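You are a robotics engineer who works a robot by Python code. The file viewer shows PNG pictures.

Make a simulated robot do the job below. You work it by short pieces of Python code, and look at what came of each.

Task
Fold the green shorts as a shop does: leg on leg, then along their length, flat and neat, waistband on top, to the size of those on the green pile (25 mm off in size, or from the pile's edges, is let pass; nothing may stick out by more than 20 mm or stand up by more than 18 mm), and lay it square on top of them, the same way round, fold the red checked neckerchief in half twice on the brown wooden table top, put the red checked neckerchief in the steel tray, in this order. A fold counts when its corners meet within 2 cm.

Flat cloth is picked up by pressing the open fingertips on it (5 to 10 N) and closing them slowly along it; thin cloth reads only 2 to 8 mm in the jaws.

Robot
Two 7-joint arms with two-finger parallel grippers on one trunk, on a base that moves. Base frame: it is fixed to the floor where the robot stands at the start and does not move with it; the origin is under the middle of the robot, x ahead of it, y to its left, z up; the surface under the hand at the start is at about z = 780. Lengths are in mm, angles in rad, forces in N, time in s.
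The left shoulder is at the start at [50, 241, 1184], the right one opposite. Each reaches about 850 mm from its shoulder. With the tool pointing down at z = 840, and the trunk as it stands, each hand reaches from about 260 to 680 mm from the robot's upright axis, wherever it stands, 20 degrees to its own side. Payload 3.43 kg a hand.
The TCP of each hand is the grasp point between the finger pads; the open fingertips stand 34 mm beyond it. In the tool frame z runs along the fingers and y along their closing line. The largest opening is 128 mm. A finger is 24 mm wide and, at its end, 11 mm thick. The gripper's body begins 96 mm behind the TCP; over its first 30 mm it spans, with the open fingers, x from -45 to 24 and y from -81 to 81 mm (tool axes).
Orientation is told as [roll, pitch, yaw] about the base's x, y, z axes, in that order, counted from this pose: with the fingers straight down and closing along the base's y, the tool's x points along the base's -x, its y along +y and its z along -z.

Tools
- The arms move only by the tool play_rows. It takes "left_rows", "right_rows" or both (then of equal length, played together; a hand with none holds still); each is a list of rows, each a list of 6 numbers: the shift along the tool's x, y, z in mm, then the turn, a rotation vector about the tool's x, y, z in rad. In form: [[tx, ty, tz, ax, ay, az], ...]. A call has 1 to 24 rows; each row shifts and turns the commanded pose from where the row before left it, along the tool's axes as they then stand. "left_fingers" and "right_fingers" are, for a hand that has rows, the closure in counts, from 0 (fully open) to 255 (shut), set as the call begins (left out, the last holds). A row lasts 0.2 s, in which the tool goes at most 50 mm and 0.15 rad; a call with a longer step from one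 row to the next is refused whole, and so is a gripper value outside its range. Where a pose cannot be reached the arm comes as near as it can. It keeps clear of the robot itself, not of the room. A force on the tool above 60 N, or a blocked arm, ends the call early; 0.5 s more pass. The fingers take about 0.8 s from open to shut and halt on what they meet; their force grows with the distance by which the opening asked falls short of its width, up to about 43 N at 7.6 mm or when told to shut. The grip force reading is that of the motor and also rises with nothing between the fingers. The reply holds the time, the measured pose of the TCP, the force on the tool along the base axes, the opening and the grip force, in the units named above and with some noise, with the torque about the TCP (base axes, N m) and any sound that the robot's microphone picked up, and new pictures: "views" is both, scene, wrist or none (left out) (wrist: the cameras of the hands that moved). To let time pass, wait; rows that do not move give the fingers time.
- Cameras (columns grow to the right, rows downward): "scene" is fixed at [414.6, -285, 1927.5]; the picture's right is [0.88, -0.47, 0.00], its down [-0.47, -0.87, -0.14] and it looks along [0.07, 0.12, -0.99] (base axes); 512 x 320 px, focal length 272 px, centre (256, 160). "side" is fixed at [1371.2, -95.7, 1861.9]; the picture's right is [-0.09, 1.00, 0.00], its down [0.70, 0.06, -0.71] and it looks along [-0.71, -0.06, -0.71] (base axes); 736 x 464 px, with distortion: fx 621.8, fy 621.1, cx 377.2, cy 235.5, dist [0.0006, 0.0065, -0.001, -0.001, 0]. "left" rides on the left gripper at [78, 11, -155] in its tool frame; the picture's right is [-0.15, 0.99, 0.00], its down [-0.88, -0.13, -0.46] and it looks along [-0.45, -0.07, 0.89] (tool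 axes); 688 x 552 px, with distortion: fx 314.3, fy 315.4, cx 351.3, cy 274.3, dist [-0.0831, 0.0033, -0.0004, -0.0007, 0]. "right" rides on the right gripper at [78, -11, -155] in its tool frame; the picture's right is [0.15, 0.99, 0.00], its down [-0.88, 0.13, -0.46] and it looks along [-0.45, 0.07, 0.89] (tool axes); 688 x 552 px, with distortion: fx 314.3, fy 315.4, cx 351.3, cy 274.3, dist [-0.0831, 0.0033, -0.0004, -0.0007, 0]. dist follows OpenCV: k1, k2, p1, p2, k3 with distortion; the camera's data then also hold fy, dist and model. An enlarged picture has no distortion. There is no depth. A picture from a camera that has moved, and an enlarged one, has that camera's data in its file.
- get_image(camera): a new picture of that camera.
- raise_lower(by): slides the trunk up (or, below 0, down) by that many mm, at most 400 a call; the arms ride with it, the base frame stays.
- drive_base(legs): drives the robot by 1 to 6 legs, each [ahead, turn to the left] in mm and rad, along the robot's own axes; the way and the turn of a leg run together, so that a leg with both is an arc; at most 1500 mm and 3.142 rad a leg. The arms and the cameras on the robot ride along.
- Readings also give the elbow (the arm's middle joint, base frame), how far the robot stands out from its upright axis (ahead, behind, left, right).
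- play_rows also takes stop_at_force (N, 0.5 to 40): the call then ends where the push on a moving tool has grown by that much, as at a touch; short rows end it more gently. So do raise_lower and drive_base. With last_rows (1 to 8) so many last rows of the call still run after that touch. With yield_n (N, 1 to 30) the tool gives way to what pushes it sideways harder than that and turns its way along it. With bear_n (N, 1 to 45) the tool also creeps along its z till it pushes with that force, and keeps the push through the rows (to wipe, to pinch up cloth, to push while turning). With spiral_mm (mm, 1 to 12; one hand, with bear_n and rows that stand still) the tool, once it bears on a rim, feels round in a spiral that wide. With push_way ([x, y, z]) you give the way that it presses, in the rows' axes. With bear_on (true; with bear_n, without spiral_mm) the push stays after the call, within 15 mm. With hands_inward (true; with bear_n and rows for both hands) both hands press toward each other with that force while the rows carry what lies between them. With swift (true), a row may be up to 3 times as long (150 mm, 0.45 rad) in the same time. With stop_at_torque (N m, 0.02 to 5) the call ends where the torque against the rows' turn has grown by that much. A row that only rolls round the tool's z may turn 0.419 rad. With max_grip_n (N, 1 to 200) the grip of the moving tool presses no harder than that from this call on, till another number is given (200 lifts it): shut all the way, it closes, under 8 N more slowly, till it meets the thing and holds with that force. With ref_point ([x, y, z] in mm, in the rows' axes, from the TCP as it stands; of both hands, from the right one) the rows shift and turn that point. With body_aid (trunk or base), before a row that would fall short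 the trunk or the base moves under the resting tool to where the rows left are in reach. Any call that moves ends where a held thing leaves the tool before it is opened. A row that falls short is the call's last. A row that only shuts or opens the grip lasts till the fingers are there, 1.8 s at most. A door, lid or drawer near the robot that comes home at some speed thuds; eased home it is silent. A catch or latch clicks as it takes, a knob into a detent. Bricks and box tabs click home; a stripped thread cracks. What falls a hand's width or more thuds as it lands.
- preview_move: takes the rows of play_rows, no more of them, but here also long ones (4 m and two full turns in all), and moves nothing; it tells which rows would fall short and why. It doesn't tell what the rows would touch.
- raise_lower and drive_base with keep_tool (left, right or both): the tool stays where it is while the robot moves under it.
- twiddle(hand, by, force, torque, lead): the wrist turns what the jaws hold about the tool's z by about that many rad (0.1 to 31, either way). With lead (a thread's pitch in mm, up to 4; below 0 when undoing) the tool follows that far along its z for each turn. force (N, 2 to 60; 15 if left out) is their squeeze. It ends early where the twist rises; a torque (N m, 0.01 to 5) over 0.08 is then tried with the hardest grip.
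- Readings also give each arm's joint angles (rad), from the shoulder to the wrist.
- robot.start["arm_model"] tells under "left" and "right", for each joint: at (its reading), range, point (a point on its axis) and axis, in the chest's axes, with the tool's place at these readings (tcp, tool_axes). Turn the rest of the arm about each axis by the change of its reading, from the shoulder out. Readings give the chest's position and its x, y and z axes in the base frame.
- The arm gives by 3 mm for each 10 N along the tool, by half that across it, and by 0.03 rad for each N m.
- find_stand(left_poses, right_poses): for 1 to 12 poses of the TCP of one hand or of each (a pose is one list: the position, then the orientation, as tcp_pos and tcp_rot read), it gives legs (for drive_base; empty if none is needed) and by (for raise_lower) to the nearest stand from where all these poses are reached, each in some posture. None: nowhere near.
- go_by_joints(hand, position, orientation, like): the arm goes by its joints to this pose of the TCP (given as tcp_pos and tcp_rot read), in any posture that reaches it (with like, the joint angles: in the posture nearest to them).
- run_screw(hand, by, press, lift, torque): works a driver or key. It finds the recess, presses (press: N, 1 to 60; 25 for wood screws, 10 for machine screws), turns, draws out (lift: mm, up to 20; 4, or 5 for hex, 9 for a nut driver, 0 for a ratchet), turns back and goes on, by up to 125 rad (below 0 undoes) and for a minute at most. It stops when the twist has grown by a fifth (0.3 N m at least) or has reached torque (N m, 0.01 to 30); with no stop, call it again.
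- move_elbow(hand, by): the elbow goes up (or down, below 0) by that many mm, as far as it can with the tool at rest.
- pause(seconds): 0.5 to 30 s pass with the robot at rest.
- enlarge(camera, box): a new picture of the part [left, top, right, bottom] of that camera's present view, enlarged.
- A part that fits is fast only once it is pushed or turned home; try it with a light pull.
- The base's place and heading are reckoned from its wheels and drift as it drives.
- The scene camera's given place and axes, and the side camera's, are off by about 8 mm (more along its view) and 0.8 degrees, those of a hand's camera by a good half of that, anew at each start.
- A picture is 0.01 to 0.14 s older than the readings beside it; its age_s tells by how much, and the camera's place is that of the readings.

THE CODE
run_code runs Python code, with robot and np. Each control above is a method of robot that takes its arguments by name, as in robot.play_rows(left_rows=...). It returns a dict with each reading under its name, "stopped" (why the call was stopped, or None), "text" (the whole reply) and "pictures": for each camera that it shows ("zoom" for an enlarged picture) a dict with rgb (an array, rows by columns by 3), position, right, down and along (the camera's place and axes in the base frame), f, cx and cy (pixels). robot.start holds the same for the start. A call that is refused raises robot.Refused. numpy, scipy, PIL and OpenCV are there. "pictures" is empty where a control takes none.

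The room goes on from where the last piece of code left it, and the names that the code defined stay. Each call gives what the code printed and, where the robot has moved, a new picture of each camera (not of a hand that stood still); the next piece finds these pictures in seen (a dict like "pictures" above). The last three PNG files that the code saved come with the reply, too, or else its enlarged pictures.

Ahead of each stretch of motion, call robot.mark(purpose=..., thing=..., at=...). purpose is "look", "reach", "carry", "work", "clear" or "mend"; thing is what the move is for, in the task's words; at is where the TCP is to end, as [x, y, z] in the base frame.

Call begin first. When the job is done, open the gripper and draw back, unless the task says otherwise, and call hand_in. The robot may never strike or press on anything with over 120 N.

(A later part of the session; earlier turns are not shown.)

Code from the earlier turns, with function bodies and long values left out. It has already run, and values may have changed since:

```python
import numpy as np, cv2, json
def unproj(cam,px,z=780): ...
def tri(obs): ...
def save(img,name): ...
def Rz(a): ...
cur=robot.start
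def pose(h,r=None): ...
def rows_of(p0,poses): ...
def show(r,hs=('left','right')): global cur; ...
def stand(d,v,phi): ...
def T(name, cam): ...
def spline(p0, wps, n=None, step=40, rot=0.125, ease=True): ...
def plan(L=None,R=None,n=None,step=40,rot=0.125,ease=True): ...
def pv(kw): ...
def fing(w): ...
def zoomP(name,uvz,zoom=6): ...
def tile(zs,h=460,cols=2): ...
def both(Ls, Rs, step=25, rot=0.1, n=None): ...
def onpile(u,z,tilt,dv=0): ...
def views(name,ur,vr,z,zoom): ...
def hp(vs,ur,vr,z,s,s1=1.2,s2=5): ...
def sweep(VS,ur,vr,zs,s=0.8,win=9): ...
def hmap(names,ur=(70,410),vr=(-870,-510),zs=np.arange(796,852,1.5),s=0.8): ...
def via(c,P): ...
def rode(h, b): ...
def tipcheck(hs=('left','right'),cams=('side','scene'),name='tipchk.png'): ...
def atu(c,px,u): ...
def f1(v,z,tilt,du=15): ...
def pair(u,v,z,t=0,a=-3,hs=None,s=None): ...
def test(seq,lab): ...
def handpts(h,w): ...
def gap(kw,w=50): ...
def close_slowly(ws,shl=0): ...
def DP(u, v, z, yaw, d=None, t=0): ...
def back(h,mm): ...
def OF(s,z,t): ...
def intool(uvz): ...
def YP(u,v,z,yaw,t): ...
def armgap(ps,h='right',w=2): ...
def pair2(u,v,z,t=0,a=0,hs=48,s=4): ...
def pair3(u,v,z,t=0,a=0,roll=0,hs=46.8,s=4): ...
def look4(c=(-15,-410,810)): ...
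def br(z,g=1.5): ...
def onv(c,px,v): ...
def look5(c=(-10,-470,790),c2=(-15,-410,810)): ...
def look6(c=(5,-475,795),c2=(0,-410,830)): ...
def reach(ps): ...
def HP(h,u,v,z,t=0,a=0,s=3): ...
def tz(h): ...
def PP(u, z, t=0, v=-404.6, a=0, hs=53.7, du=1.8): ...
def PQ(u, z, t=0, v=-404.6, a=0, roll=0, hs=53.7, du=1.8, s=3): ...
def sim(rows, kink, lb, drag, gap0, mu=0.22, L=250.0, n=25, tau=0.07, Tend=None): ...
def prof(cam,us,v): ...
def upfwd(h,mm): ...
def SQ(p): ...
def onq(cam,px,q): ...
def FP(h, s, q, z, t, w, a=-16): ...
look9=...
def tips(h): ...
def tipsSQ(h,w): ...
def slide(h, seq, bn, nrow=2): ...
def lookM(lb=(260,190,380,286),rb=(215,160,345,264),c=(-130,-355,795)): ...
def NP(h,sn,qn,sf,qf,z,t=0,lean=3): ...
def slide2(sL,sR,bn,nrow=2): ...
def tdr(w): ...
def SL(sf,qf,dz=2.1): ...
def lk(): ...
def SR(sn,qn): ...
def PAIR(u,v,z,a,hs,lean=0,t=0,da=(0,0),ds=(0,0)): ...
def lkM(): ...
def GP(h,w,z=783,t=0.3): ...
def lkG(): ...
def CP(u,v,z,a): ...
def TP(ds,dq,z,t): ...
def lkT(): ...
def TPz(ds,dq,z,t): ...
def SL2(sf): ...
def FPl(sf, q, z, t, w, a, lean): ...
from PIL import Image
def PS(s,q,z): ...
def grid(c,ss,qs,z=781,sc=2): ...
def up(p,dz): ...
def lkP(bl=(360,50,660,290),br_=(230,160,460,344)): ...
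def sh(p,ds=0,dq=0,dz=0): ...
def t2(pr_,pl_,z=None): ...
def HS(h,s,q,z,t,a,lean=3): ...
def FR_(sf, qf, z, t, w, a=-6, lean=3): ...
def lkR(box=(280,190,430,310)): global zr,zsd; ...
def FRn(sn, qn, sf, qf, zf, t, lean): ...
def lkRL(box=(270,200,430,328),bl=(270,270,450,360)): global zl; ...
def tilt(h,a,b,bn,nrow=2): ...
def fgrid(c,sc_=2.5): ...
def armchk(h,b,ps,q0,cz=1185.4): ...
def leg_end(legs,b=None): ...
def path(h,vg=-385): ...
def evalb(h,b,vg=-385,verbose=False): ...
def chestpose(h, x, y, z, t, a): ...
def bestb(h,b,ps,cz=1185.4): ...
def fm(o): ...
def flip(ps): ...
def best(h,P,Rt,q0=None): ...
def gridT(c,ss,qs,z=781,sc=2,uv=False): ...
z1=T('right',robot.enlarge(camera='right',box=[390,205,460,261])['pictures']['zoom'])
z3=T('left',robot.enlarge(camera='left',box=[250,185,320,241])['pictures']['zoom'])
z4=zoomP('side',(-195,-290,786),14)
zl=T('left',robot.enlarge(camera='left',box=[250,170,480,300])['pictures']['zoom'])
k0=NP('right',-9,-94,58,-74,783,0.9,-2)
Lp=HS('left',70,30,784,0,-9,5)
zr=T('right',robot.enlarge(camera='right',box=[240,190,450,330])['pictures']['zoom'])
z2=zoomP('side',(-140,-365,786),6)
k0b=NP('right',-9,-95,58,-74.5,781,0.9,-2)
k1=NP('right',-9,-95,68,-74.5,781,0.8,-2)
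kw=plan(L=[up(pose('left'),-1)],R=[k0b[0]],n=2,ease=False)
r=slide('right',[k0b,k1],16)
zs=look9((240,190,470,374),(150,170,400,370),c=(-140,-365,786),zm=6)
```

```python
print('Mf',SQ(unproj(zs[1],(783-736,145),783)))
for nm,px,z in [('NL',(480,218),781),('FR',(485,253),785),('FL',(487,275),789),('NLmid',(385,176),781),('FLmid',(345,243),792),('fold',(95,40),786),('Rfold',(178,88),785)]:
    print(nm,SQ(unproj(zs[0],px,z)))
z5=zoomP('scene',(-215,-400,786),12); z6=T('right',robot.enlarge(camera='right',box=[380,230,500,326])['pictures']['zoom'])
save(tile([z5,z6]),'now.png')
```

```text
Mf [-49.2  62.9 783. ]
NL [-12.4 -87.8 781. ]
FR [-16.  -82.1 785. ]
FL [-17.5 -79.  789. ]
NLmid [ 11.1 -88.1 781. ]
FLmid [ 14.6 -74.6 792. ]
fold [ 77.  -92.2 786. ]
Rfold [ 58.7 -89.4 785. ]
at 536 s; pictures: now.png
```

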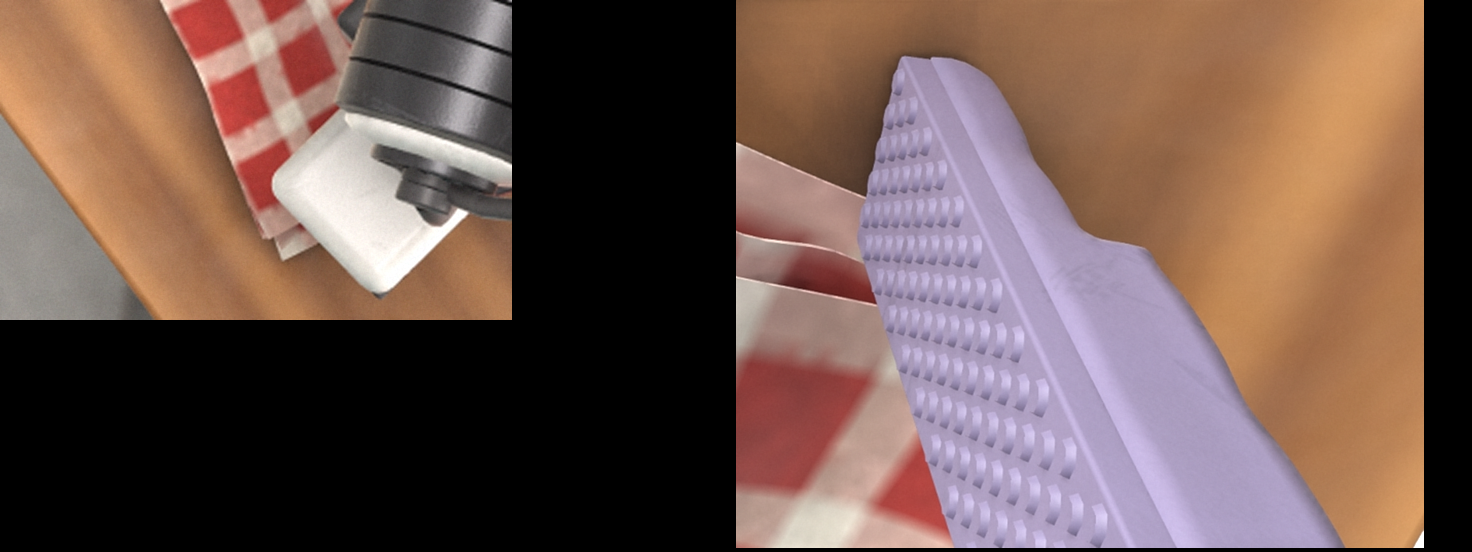

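```python
print([np.round(SQ(unproj(z5,p,z)),1) for p,z in [((283,261),782),((262,238),788)]])
k2=NP('right',-9,-95,68,-74.5,781,4.6,-2)
k3=NP('right',-9,-95,74.5,-75.5,781,4.6,-2)
k4=NP('right',-9,-95,74.5,-75.5,781,-0.3,-2)
robot.mark(purpose='mend',thing='red checked neckerchief',at=[float(x) for x in k4[0][0]])
r=tilt('right',k1,k2,10); r=slide('right',[k2,k3],10); r=tilt('right',k3,k4,18,nrow=3)
robot.mark(purpose='clear',thing='red checked neckerchief',at=[float(x) for x in up(k4[0],45)[0]])
r=robot.play_rows(**plan(R=[up(pose('right'),45)],n=4)); show(r)
z5=zoomP('scene',(-215,-400,786),12); z6=T('right',robot.enlarge(camera='right',box=[240,190,470,374])['pictures']['zoom']); z7=zoomP('side',(-140,-365,786),6); z8=zoomP('side',(-232,-412,786),14)
save(tile([z6,z5,z7,z8]),'now.png')
```

```text
[array([-53.6, -91.7, 782. ]), array([-56.1, -81.6, 788. ])]
537.7 None [ 2.9 -0.4 14.4]
t 537.7 stopped None base [199.1, -501.5, 0.837] chest z 1185.4
  right tip uvz [-146.6 -433.6  784.2] zaxis [ 0.07 -0.02 -1.  ] F [ 2.9 -0.4 14.4] w 79.2 g 0.2 q [ 1.45  0.31 -1.85  1.76 -1.8   1.34 -2.6 ]
    [array([ -8.9, -93.3, 781.5]), array([ 67.4, -72.8, 786.9])]
t 538.4 stopped None base [198.9, -501.5, 0.839] chest z 1185.3
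  left tip uvz [ -88.1 -329.3  782.9] zaxis [-0.02 -0.08 -1.  ] F [-0.5 -1.3 13.7] w 4.6 g 0.3 q [ 1.36  0.05 -1.68  1.02 -1.61  1.35  1.67]
  right tip uvz [-146.  -434.8  784.2] zaxis [ 0.06 -0.02 -1.  ] F [ 0.6 -1.6  9.2] w 86.2 g 0.2 q [ 1.45  0.32 -1.85  1.77 -1.8   1.33 -2.57]
    [array([-11.8, -94.1, 781.5]), array([ 71.9, -74.2, 786.9])] [-0.06, 0.88, 0.25]
539.4 None [-2.7 -3.8 16.8]
t 539.4 stopped None base [198.9, -501.5, 0.837] chest z 1185.5
  right tip uvz [-145.1 -434.2  780.9] zaxis [-0.   -0.02 -1.  ] F [-2.7 -3.8 16.8] w 85.6 g 0.1 q [ 1.42  0.35 -1.83  1.73 -1.75  1.31 -2.65]
    [array([-10.9, -93.1, 781. ]), array([ 72.5, -73.7, 780.8])]
t 541.3 stopped None base [199.0, -501.5, 0.837] chest z 1185.4
  left tip uvz [ -88.1 -329.2  782.8] zaxis [-0.02 -0.08 -1.  ] F [-1.  -1.8 14.5] w 4.6 g 0.2 q [ 1.36  0.05 -1.68  1.02 -1.61  1.35  1.67]
  right tip uvz [-142.7 -436.1  817.4] zaxis [-0.   -0.03 -1.  ] F [ 1.5 -0.7 -0.9] w 86.2 g 0.1 q [ 1.49  0.37 -1.79  1.77 -1.68  1.37 -2.65]
at 541 s; pictures: scene, right, side, now.png
```

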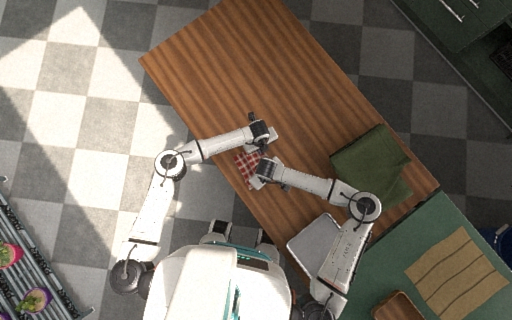

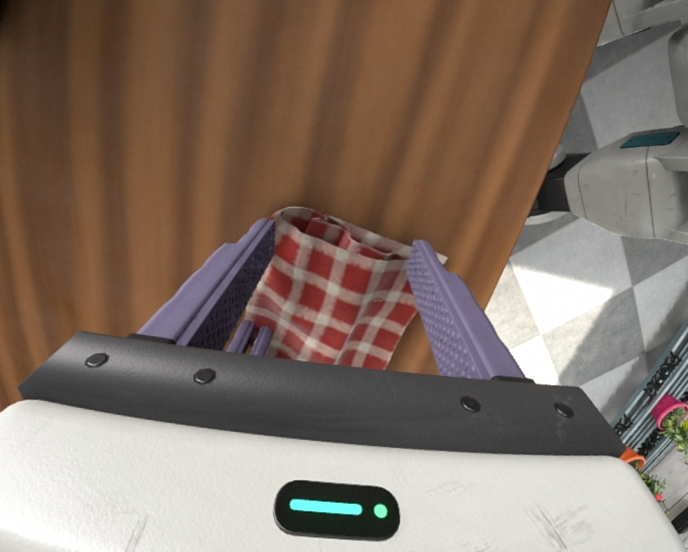

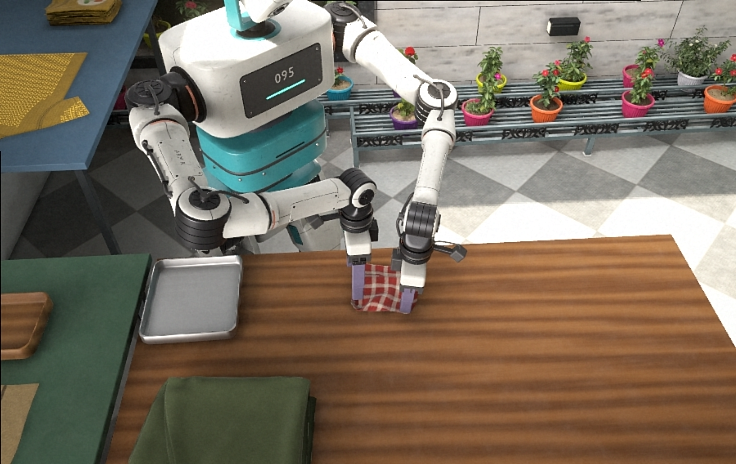

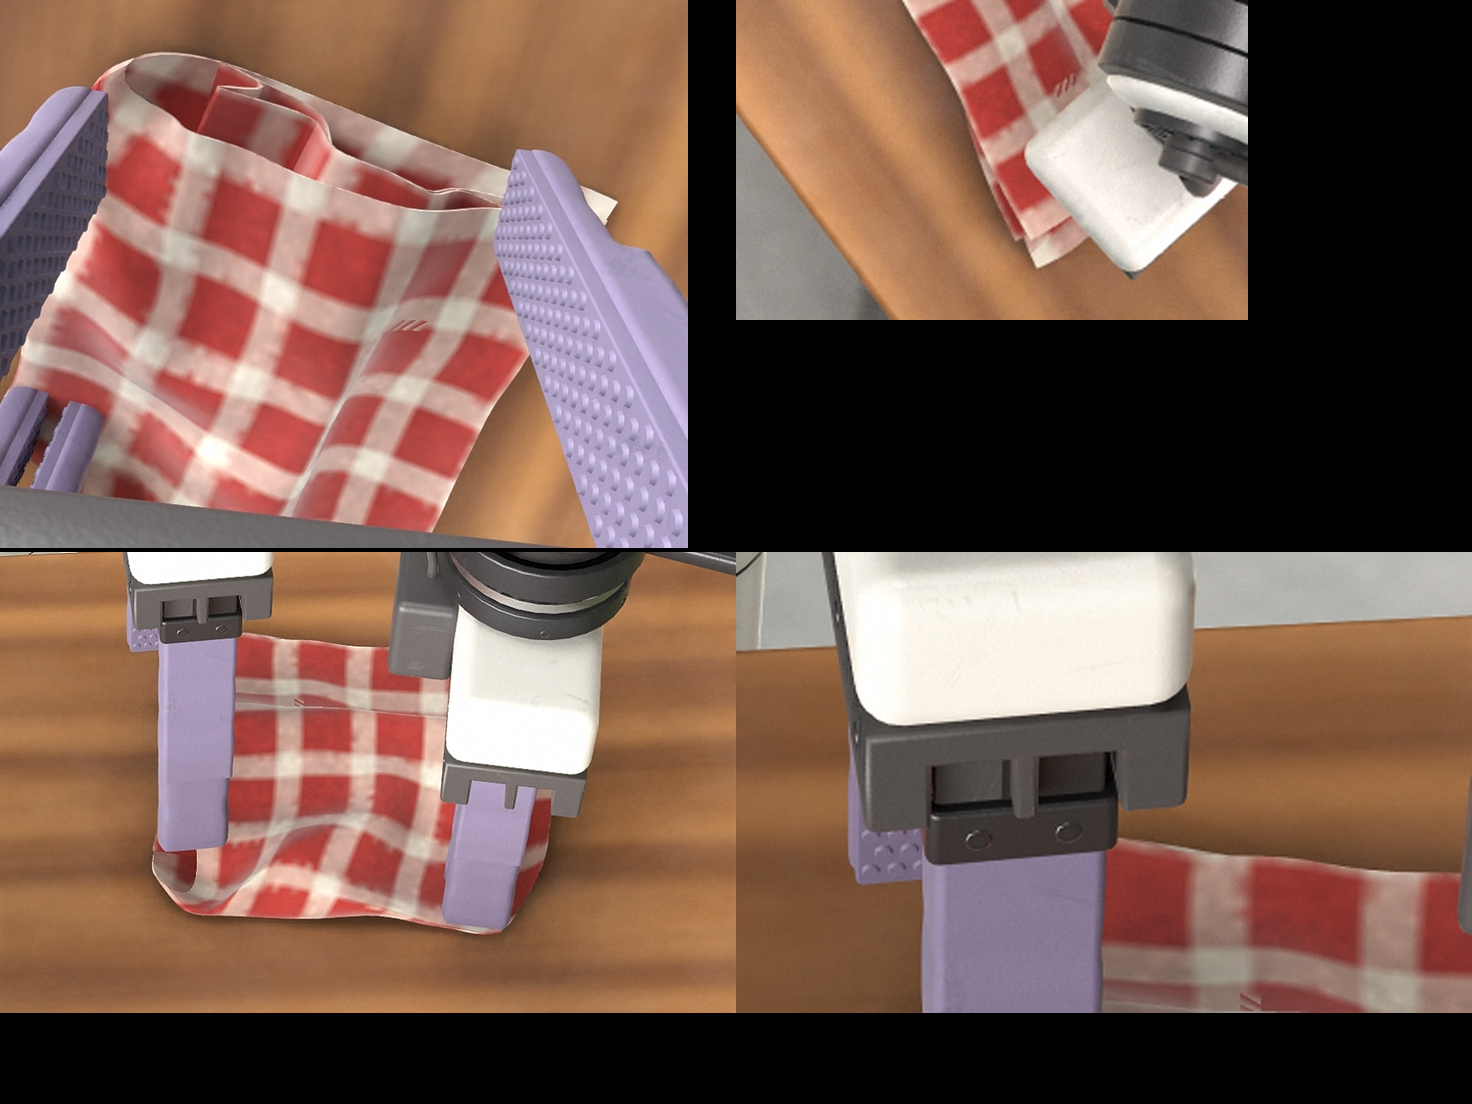

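```python
P0=HP('left',-88.1,-329.2,782.8,0,-9,5); P1=HP('left',-181,-318,782.8,0,-4,5)
robot.mark(purpose='carry',thing='red checked neckerchief',at=[float(x) for x in P1[0]])
ps=spline(P0,[P1],10,40,0.125,True)
kw=dict(left_rows=[[0]*6]+rows_of(P0,ps)); kw2=dict(kw,right_rows=[[0]*6]*11); print(gap(kw2,60)); assert pv(kw) and gap(kw2,60).min()>15
r=robot.play_rows(**kw,bear_n=7); show(r)
z5=zoomP('scene',(-270,-360,786),7); z6=T('right',robot.enlarge(camera='right',box=[330,200,580,400])['pictures']['zoom']); z7=zoomP('side',(-240,-355,786),6); z8=T('left',robot.enlarge(camera='left',box=[150,170,400,370])['pictures']['zoom'])
save(tile([z6,z8,z7,z5]),'now.png')
```

```text
[26. 26. 26. 26. 26. 26. 26. 28. 30. 32. 34.]
preview 11 rows 11.0 0.01 every row is in reach
t 543.9 stopped None base [199.0, -501.5, 0.837] chest z 1185.4
  left tip uvz [-179.6 -318.   782.9] zaxis [-0.   -0.08 -1.  ] F [ 3.3 -0.9  8.1] w 4.8 g 0.7 q [ 1.36  0.39 -1.71  1.54 -1.68  1.31  1.96]
  right tip uvz [-142.5 -436.1  817.1] zaxis [-0.01 -0.03 -1.  ] F [ 1.4 -0.8 -1. ] w 86.2 g 0.1 q [ 1.49  0.37 -1.79  1.77 -1.68  1.37 -2.65]
at 544 s; pictures: scene, left, side, now.png
```

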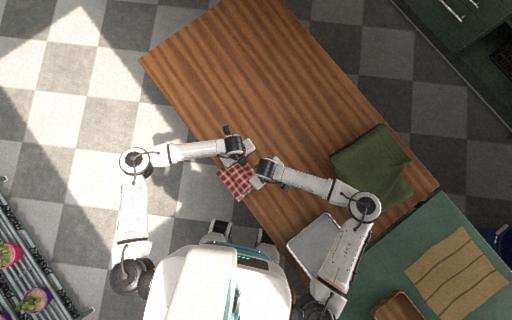

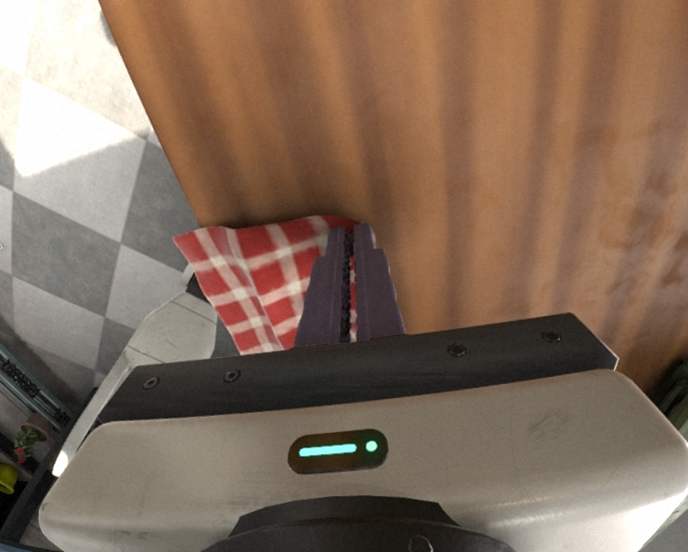

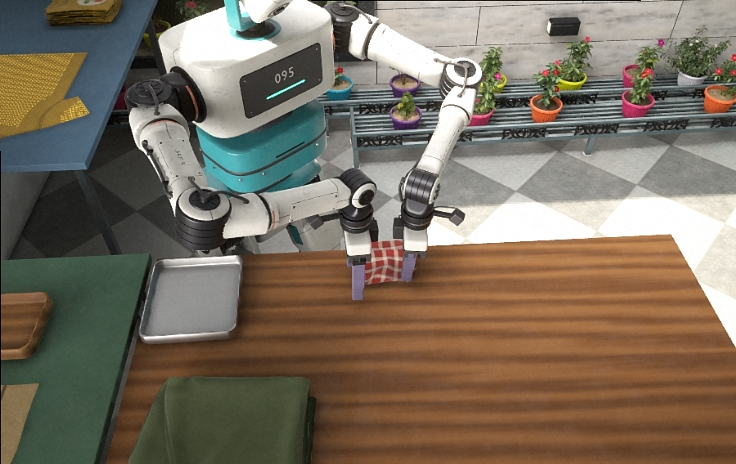

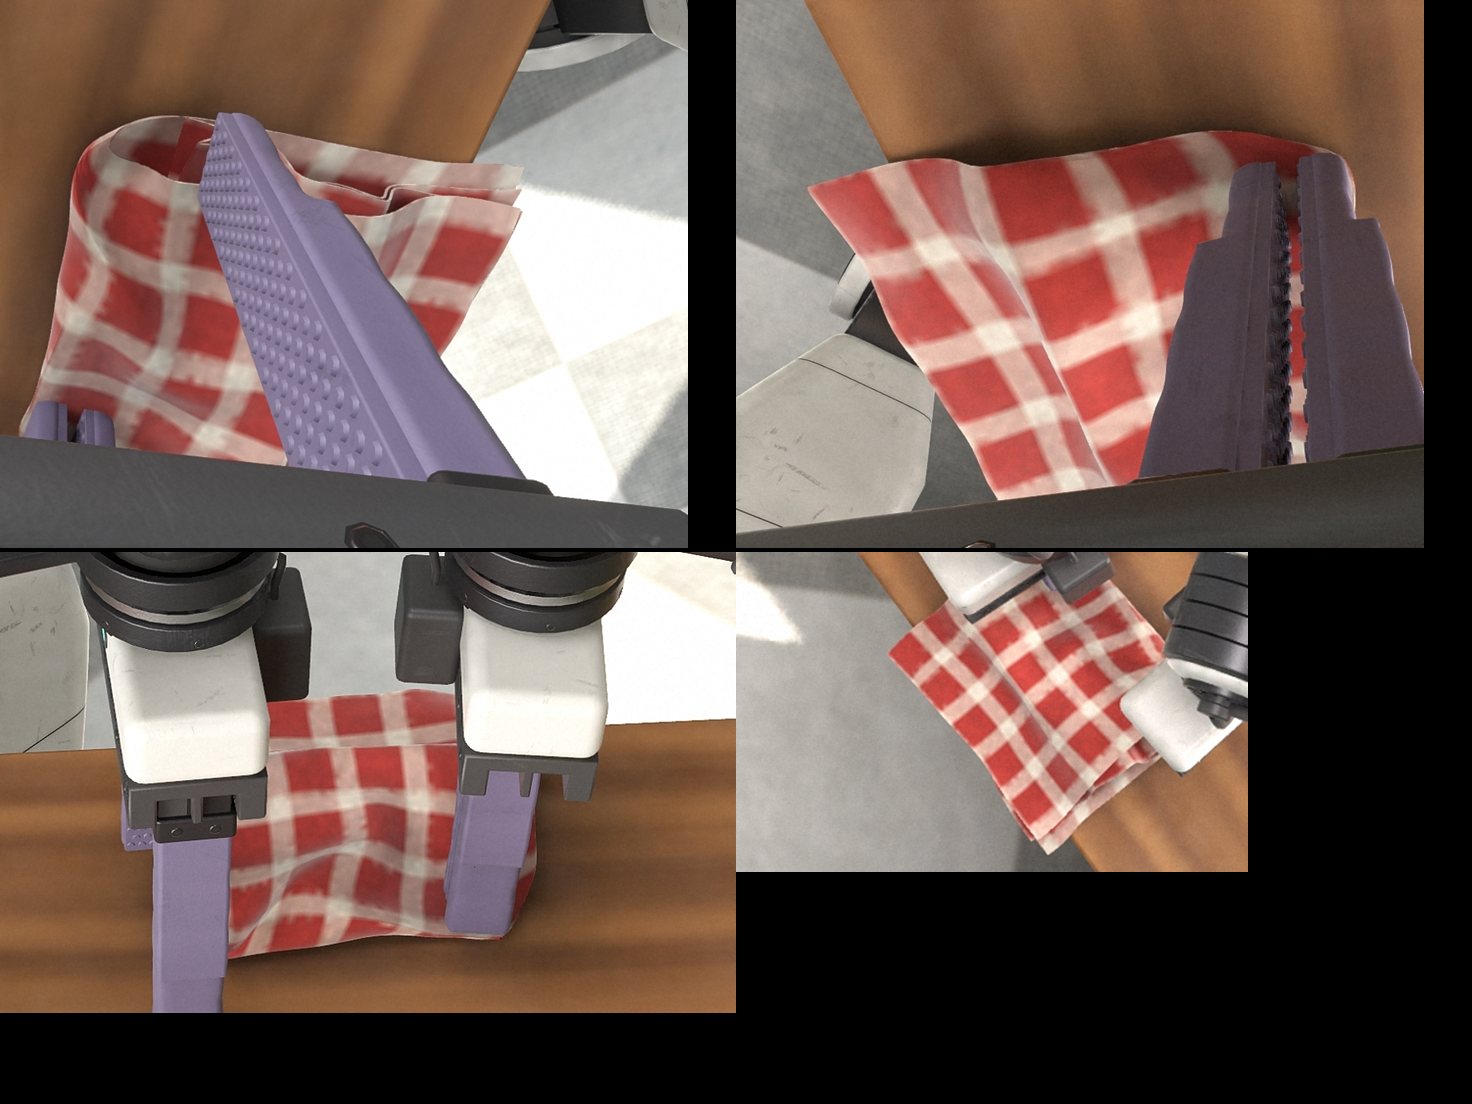

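```python
print('table edge',[np.round(unproj(z6,p,780),1) for p in[(473,160),(545,8)]],[np.round(unproj(z8,(p[0]-736,p[1]),780),1) for p in[(888,158),(810,8)]],[np.round(unproj(z5,(p[0]-736,p[1]-552),780),1) for p in[(1073,838),(912,626)]])
print('NL',tri([(z6,(523,167)),(z5,(1049-736,854-552))]),unproj(z6,(523,167),779))
print('FL',tri([(z6,(521,210)),(z5,(1038-736,840-552))]),unproj(z6,(521,210),786))
print('Mf',tri([(z8,(807-736,188)),(z5,(888-736,655-552))]),unproj(z8,(807-736,188),783))
print('edge mid',[np.round(unproj(z5,(p[0]-736,p[1]-552),784),1) for p in[(990,768),(950,727),(1012,805)]], [np.round(unproj(z7,(p[0],p[1]-552),784),1) for p in[(275,701),(340,696),(410,689)]])
```

```text
table edge [array([-274.9, -441.4,  780. ]), array([-274.7, -487.9,  780. ])] [array([-275. , -286.1,  780. ]), array([-274.8, -248.8,  780. ])] [array([-275.8, -447.3,  780. ]), array([-277.4, -286.4,  780. ])]
NL [-292.19 -444.24  778.9 ] [-291.43 -442.34  779.  ]
FL [-291.71 -433.89  787.97] [-292.31 -431.16  786.  ]
Mf [-300.1  -290.61  777.06] [-296.54 -288.03  783.  ]
edge mid [array([-290.3, -384.3,  784. ]), array([-294.9, -350.1,  784. ]), array([-292.9, -409.9,  784. ])] [array([-292.6, -391.7,  784. ]), array([-293.7, -365.2,  784. ]), array([-295.9, -336.6,  784. ])]
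at 544 s; pictures: none, as the robot has not moved
```

```python
P2=HP('left',-196,-319,782.8,0,-9,5)
robot.mark(purpose='carry',thing='red checked neckerchief',at=[float(x) for x in P2[0]])
kw=dict(left_rows=rows_of(P1,spline(P1,[P2],4,40,0.125,True))); assert pv(kw)
r=robot.play_rows(**kw,bear_n=8); show(r)
z5=zoomP('scene',(-280,-360,786),7); z6=T('right',robot.enlarge(camera='right',box=[330,200,580,400])['pictures']['zoom']); z7=zoomP('side',(-240,-355,786),6); z8=T('left',robot.enlarge(camera='left',box=[150,170,400,370])['pictures']['zoom'])
save(tile([z6,z8,z7,z5]),'now.png')
```

```text
preview 4 rows 4.2 0.025 every row is in reach
t 545.1 stopped None base [199.0, -501.5, 0.837] chest z 1185.4
  left tip uvz [-194.5 -319.2  782.9] zaxis [-0.01 -0.08 -1.  ] F [ 0.7  1.4 10.1] w 4.8 g 0.1 q [ 1.36  0.42 -1.72  1.6  -1.69  1.31  1.9 ]
  right tip uvz [-142.6 -436.   817.1] zaxis [-0.01 -0.03 -1.  ] F [ 1.4 -0.8 -1. ] w 86.2 g 0.1 q [ 1.49  0.37 -1.79  1.77 -1.68  1.37 -2.65]
at 545 s; pictures: scene, left, side, now.png
```

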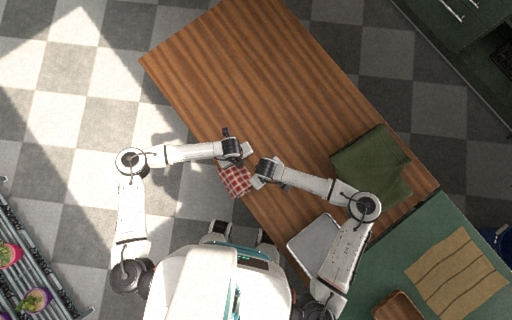

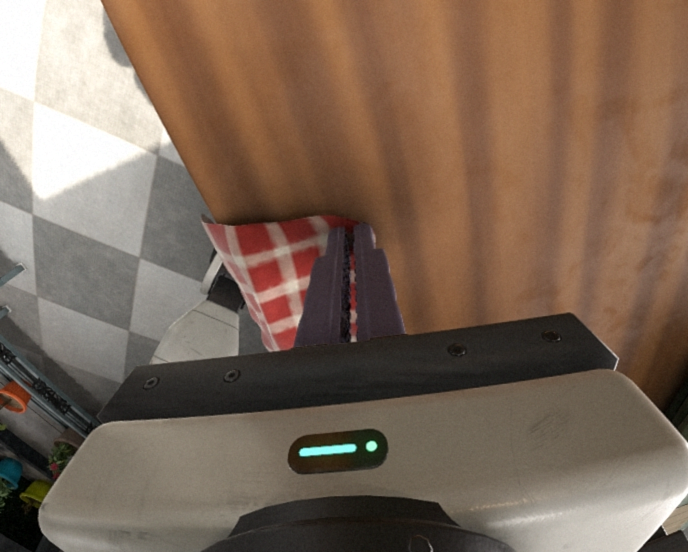

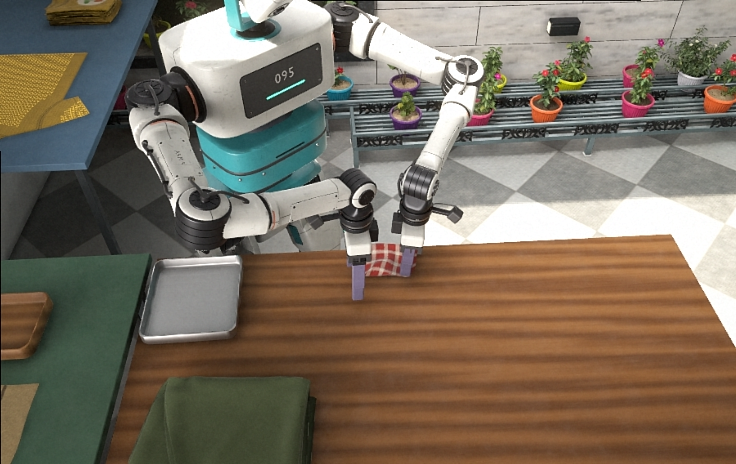

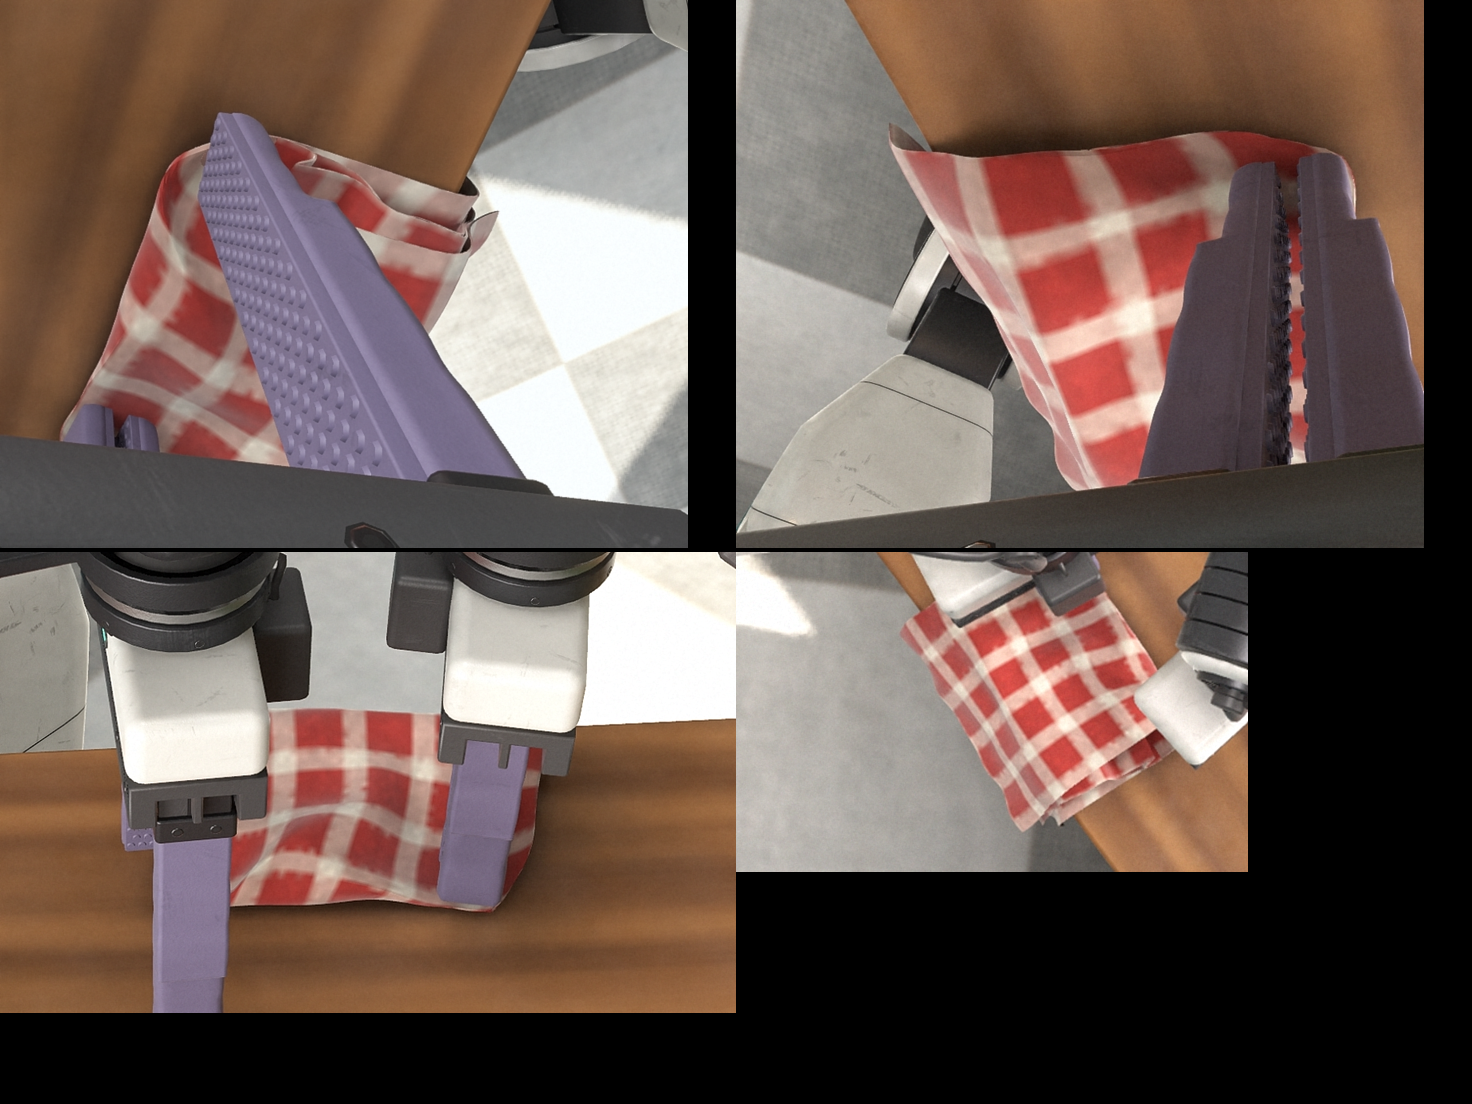

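```python
print('fold',[np.round(unproj(z7,(p[0],p[1]-552),783),1) for p in[(235,905),(330,900),(420,905),(490,910)]],[np.round(unproj(z6,p,788),1) for p in[(175,160),(155,200),(120,300)]])
print('NL edge',[np.round(unproj(z6,p,781),1) for p in[(280,137),(380,167),(460,195)]],'FL edge',[np.round(unproj(z6,p,790),1) for p in[(345,220),(420,245)]])
print('M edge',[np.round(unproj(z8,(p[0]-736,p[1]),787),1) for p in[(940,153),(1080,152),(1220,132)]])
zz=T('right',robot.enlarge(camera='right',box=[450,240,540,312])['pictures']['zoom']); zy=T('left',robot.enlarge(camera='left',box=[185,200,275,272])['pictures']['zoom'])
save(tile([zz,zy]),'now.png')
```

```text
fold [array([-185.2, -413.2,  783. ]), array([-185.5, -376.7,  783. ]), array([-180.7, -342.4,  783. ]), array([-176.5, -315.8,  783. ])] [array([-185.3, -424.9,  788. ]), array([-183.2, -411.3,  788. ]), array([-181.8, -375.6,  788. ])]
NL edge [array([-215.3, -436.1,  781. ]), array([-247.9, -433.5,  781. ]), array([-275.4, -430.1,  781. ])] FL edge [array([-239.6, -418. ,  790. ]), array([-264.9, -415. ,  790. ])]
M edge [array([-270.3, -280.2,  787. ]), array([-238.4, -290.1,  787. ]), array([-204.7, -295.5,  787. ])]
at 545 s; pictures: now.png
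```

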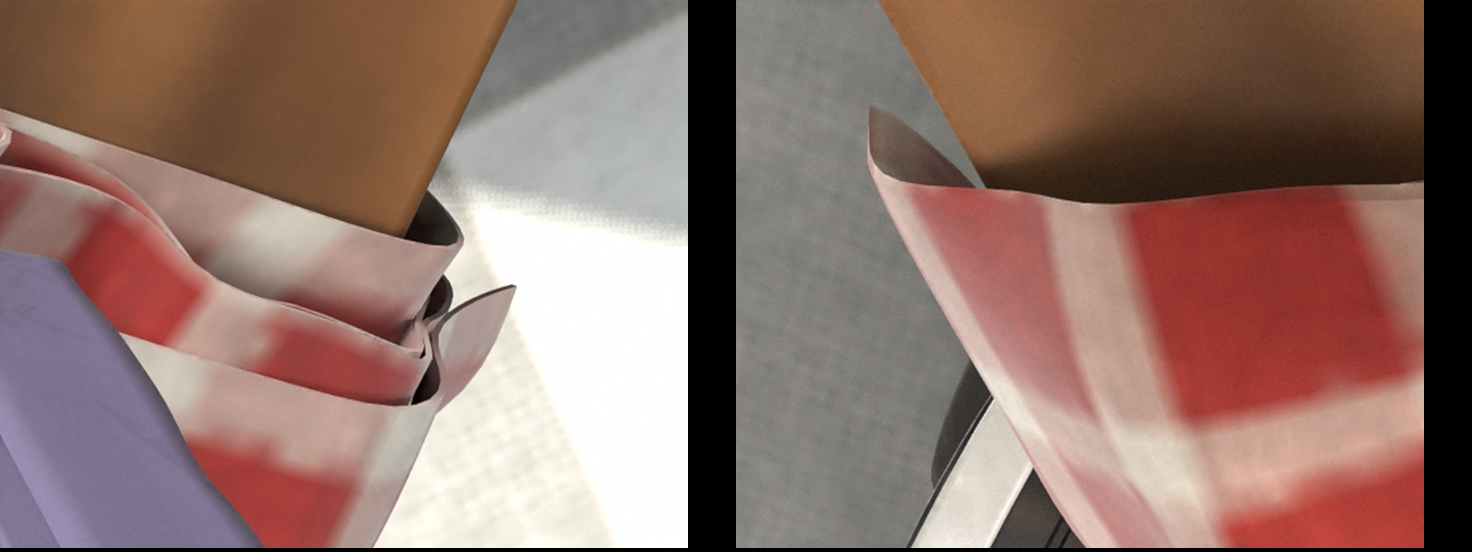

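```python
Q0=HP('right',-207,-413,785,0,-5,5)
robot.mark(purpose='carry',thing='red checked neckerchief',at=[float(x) for x in Q0[0]])
kw=plan(R=[HP('right',-192,-420,815,0,-2,3),up(Q0,12),Q0],n=7); g=gap(dict(kw,left_rows=[[0]*6]*7),40); print(g); assert pv(kw) and g.min()>14
r=robot.play_rows(**kw,right_fingers=fing(5)); show(r)
Q1=HP('right',-189,-413,785,0,-5,5); P3=HP('left',-179,-319,782.8,0,-9,5)
kw=dict(left_rows=[[0]*6]*2+rows_of(P2,spline(P2,[P3],4,40,0.125,True)),right_rows=[[0]*6]*2+rows_of(Q0,spline(Q0,[Q1],4,40,0.125,True)))
r=robot.play_rows(**kw,bear_n=8); show(r)
def lkE():
    global z5,z6,z7,z8
    z5=zoomP('scene',(-270,-360,786),7); z6=T('right',robot.enlarge(camera='right',box=[310,170,540,354])['pictures']['zoom']); z7=zoomP('side',(-240,-355,786),6); z8=T('left',robot.enlarge(camera='left',box=[150,170,400,370])['pictures']['zoom'])
    save(tile([z6,z8,z7,z5]),'now.png')
lkE()
```

```text
[29. 28. 27. 26. 24. 24. 23.]
preview 7 rows 14.6 0.039 every row is in reach
t 547.2 stopped None base [199.0, -501.5, 0.837] chest z 1185.4
  left tip uvz [-194.6 -319.2  782.9] zaxis [-0.01 -0.08 -1.  ] F [0.5 1.2 9.5] w 4.8 g 0.7 q [ 1.36  0.42 -1.72  1.6  -1.69  1.32  1.9 ]
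  right tip uvz [-207.6 -413.3  785.3] zaxis [ 0.01  0.08 -1.  ] F [ 1.9 -0.1  1.4] w 5.0 g 0.1 q [ 1.4   0.26 -1.82  1.84 -1.88  1.28 -2.26]
t 548.8 stopped None base [199.0, -501.5, 0.837] chest z 1185.4
  left tip uvz [-180.9 -319.2  782.9] zaxis [-0.02 -0.08 -1.  ] F [-2.4 -1.5  8.1] w 4.6 g 0.1 q [ 1.36  0.37 -1.71  1.53 -1.68  1.32  1.87]
  right tip uvz [-191.6 -412.4  782.9] zaxis [ 0.01  0.08 -1.  ] F [-1.3 -1.4  8. ] w 5.2 g 0.6 q [ 1.4   0.29 -1.82  1.82 -1.87  1.26 -2.32]
at 549 s; pictures: scene, right, left, side, now.png
```

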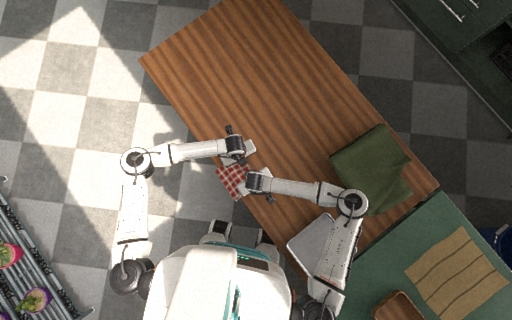

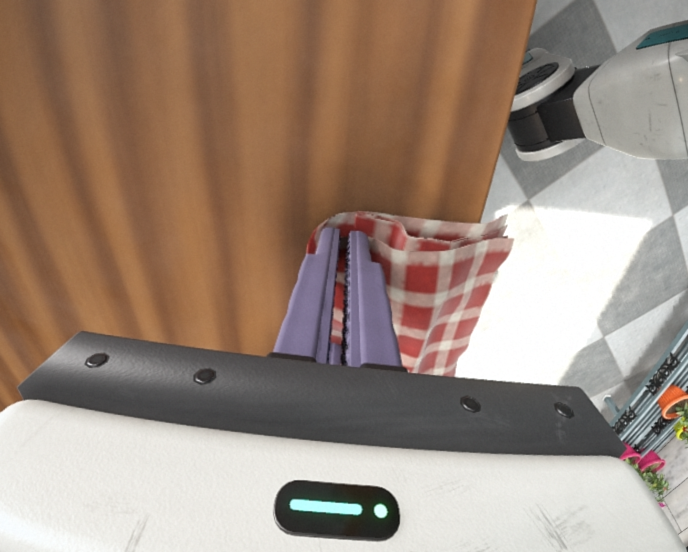

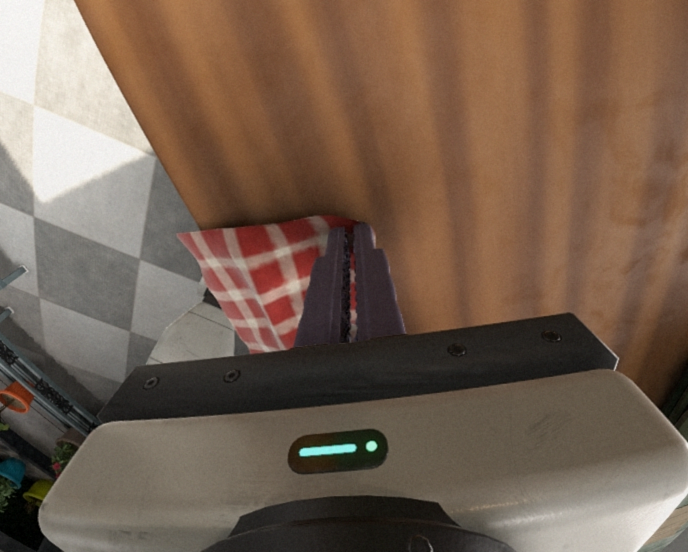

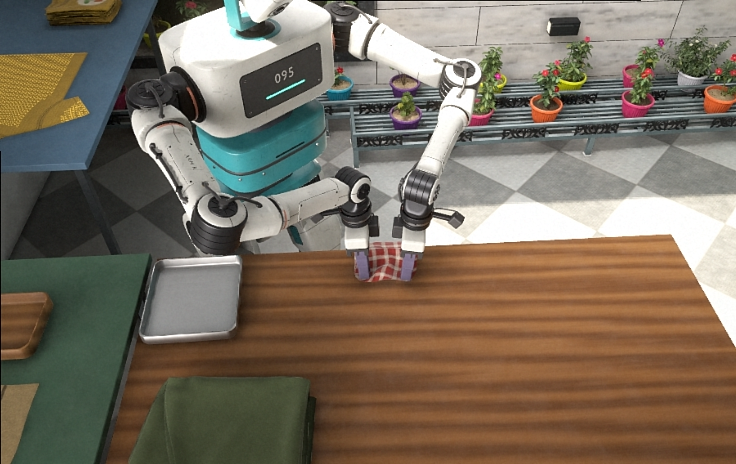

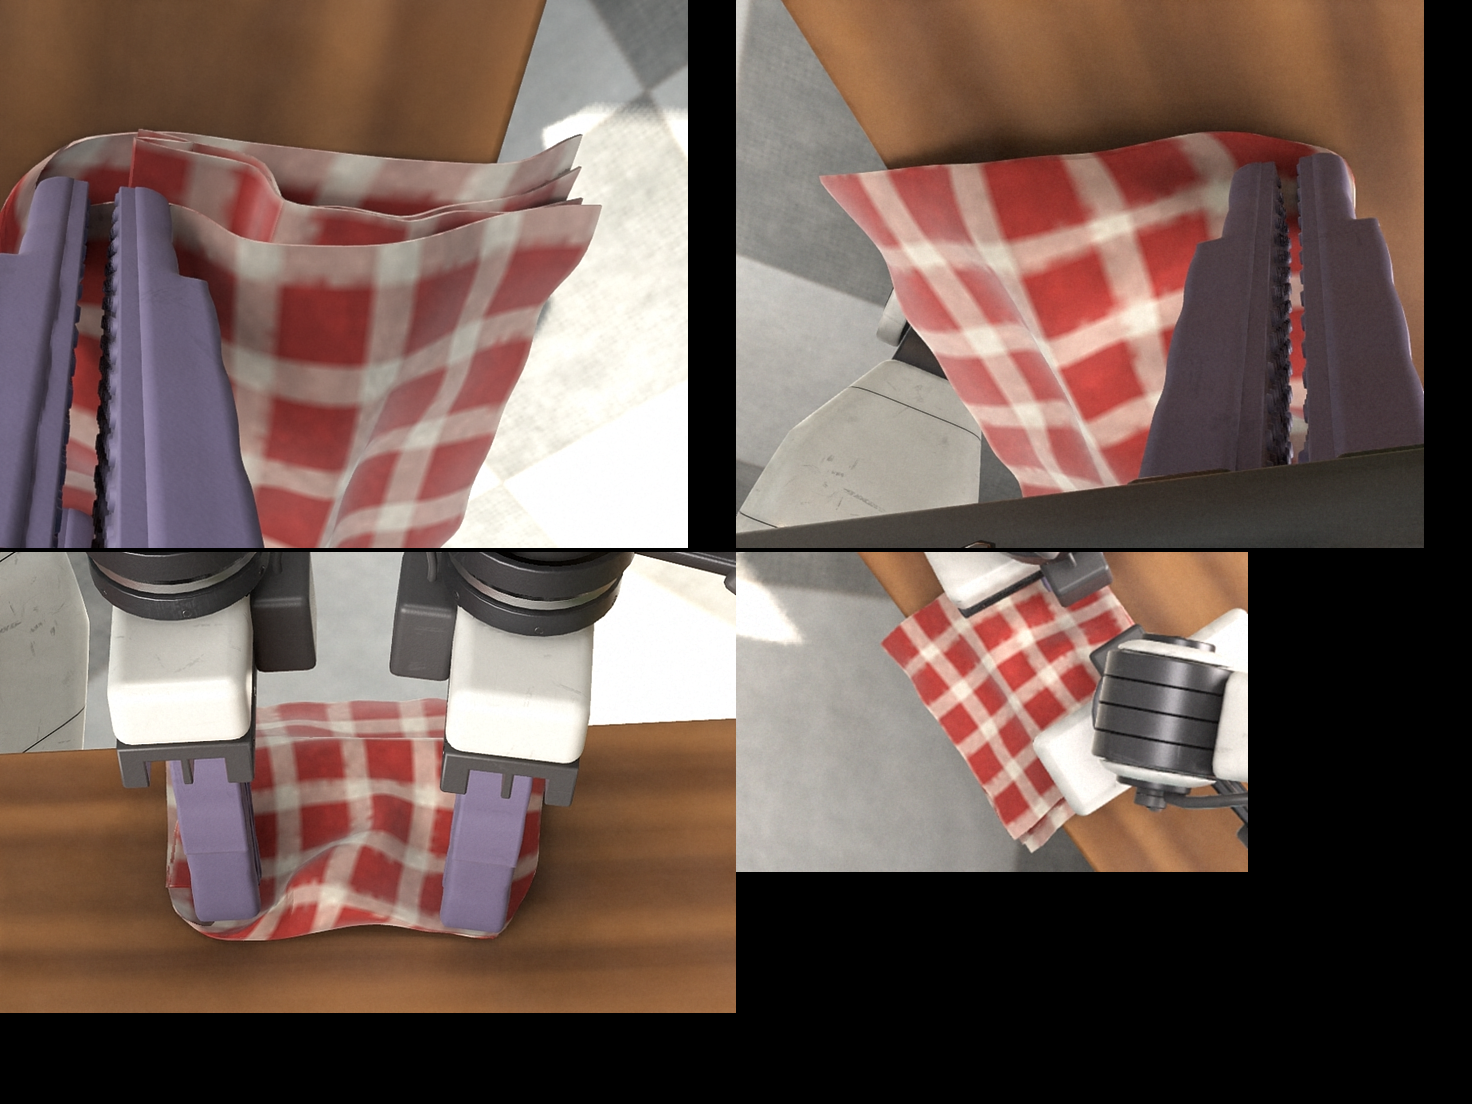

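```python
print('NL',tri([(z6,(582,135)),(z5,(1032-736,853-552))]),[np.round(unproj(z6,(582,135),z),1) for z in(765,772,778)])
print('FL',tri([(z6,(601,206)),(z5,(1016-736,840-552))]),[np.round(unproj(z6,(601,206),z),1) for z in(770,777,783)])
print('Mf',tri([(z8,(819-736,177)),(z5,(881-736,643-552))]),[np.round(unproj(z8,(819-736,177),z),1) for z in(770,777,783)])
print('NL at edge',np.round(unproj(z6,(497,164),781),1),'M at edge',np.round(unproj(z8,(888-736,170),783),1))
def bestq(h,b,ps,q0=None,cz=1185.4):
    B=Rz(b[2]); P=B.T@(ps[0]-np.array([b[0]+3*np.cos(b[2]),b[1]+3*np.sin(b[2]),cz])); return best(h,P,B.T@ps[1],np.array(cur[h+'_joint angles']) if q0 is None else q0)
GL=lambda z=780,t=50:HP('left',-279,-307,z,t,-2,4); GR=lambda z=780,t=50:HP('right',-279,-411,z,t,-2,4)
for d in(330,400,470):
    for v in(-800,-720,-640,-560):
        print(d,v,[(phi,fm(bestq('left',stand(d,v,phi),GL())),fm(bestq('right',stand(d,v,phi),GR()))) for phi in(30,42,54,66)])
```

```text
NL [-300.39 -437.11  765.53] [array([-299.5, -435. ,  765. ]), array([-295.7, -437.4,  772. ]), array([-292.4, -439.5,  778. ])]
FL [-302.38 -425.93  779.47] [array([-306.8, -420.2,  770. ]), array([-302.6, -423.2,  777. ]), array([-299. , -425.7,  783. ])]
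Mf [-299.45 -281.13  770.37] [array([-300.1, -280.7,  770. ]), array([-295.1, -279. ,  777. ]), array([-290.8, -277.5,  783. ])]
NL at edge [-275.  -432.9  781. ] M at edge [-273.5 -281.2  783. ]
330 -800 [(30, '0.74', ' -- '), (42, '0.91', ' -- '), (54, '1.00', '0.12'), (66, '0.67', '0.26')]
330 -720 [(30, '0.37', ' -- '), (42, '0.53', '0.08'), (54, '0.77', '0.21'), (66, '0.73', '0.24')]
330 -640 [(30, '0.25', '0.06'), (42, '0.26', '0.15'), (54, '0.38', '0.20'), (66, '0.57', '0.22')]
330 -560 [(30, '0.04', '0.12'), (42, '0.05', '0.15'), (54, '0.13', '0.17'), (66, '0.26', '0.14')]
400 -800 [(30, '0.91', ' -- '), (42, '1.02', '0.04'), (54, '0.77', '0.27'), (66, '0.38', '0.31')]
400 -720 [(30, '0.42', '0.03'), (42, '0.60', '0.21'), (54, '0.80', '0.28'), (66, '0.49', '0.27')]
400 -640 [(30, '0.20', '0.19'), (42, '0.28', '0.25'), (54, '0.44', '0.24'), (66, '0.49', '0.21')]
400 -560 [(30, ' -- ', '0.23'), (42, '0.05', '0.21'), (54, '0.17', '0.16'), (66, '0.34', '0.11')]
470 -800 [(30, '0.99', ' -- '), (42, '0.88', '0.12'), (54, '0.47', '0.40'), (66, ' -- ', '0.38')]
470 -720 [(30, '0.51', '0.12'), (42, '0.76', '0.34'), (54, '0.56', '0.36'), (66, '0.17', '0.30')]
470 -640 [(30, '0.23', '0.30'), (42, '0.36', '0.34'), (54, '0.54', '0.29'), (66, '0.24', '0.22')]
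470 -560 [(30, ' -- ', '0.31'), (42, '0.12', '0.26'), (54, '0.28', '0.20'), (66, '0.21', '0.12')]
at 549 s; pictures: none, as the robot has not moved
```

```python
def LP(v,z,t,du=0): return HP('left',-86+du,v,z,t,-89,4),HP('right',-190+du,v,z,t,-89,4)
def laychk(b,t):
    o=[]
    for v,z in((-835,925),(-735,790)):
        L_,R_=LP(v,z,t); o+=[bestq('left',b,L_),bestq('right',b,R_)]
    return '%.2f'%min(x[2] for x in o) if max(x[1] for x in o)<1 else ' -- '
for t in(20,35):
    print('t',t)
    for d in(210,290,370):
        for v in(-680,-580,-480):
            print('  ',d,v,[(phi,laychk(stand(d,v,phi),t)) for phi in(-40,-25,-10,5)])
```

```text
t 20
   210 -680 [(-40, ' -- '), (-25, '0.08'), (-10, '0.28'), (5, '0.14')]
   210 -580 [(-40, '0.16'), (-25, '0.36'), (-10, '0.18'), (5, ' -- ')]
   210 -480 [(-40, '0.41'), (-25, '0.37'), (-10, ' -- '), (5, ' -- ')]
   290 -680 [(-40, ' -- '), (-25, '0.03'), (-10, '0.28'), (5, '0.21')]
   290 -580 [(-40, '0.05'), (-25, '0.30'), (-10, '0.27'), (5, ' -- ')]
   290 -480 [(-40, '0.28'), (-25, '0.32'), (-10, ' -- '), (5, ' -- ')]
   370 -680 [(-40, ' -- '), (-25, ' -- '), (-10, '0.22'), (5, ' -- ')]
   370 -580 [(-40, ' -- '), (-25, '0.18'), (-10, ' -- '), (5, ' -- ')]
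   370 -480 [(-40, '0.05'), (-25, ' -- '), (-10, ' -- '), (5, ' -- ')]
t 35
   210 -680 [(-40, ' -- '), (-25, ' -- '), (-10, '0.06'), (5, '0.26')]
   210 -580 [(-40, ' -- '), (-25, '0.13'), (-10, '0.28'), (5, '0.06')]
   210 -480 [(-40, '0.21'), (-25, '0.36'), (-10, '0.16'), (5, ' -- ')]
   290 -680 [(-40, ' -- '), (-25, ' -- '), (-10, '0.06'), (5, '0.31')]
   290 -580 [(-40, ' -- '), (-25, '0.10'), (-10, '0.33'), (5, '0.06')]
   290 -480 [(-40, '0.11'), (-25, '0.35'), (-10, '0.09'), (5, ' -- ')]
   370 -680 [(-40, ' -- '), (-25, ' -- '), (-10, ' -- '), (5, '0.16')]
   370 -580 [(-40, ' -- '), (-25, ' -- '), (-10, '0.28'), (5, ' -- ')]
   370 -480 [(-40, ' -- '), (-25, '0.24'), (-10, ' -- '), (5, ' -- ')]
at 549 s; pictures: none, as the robot has not moved
```

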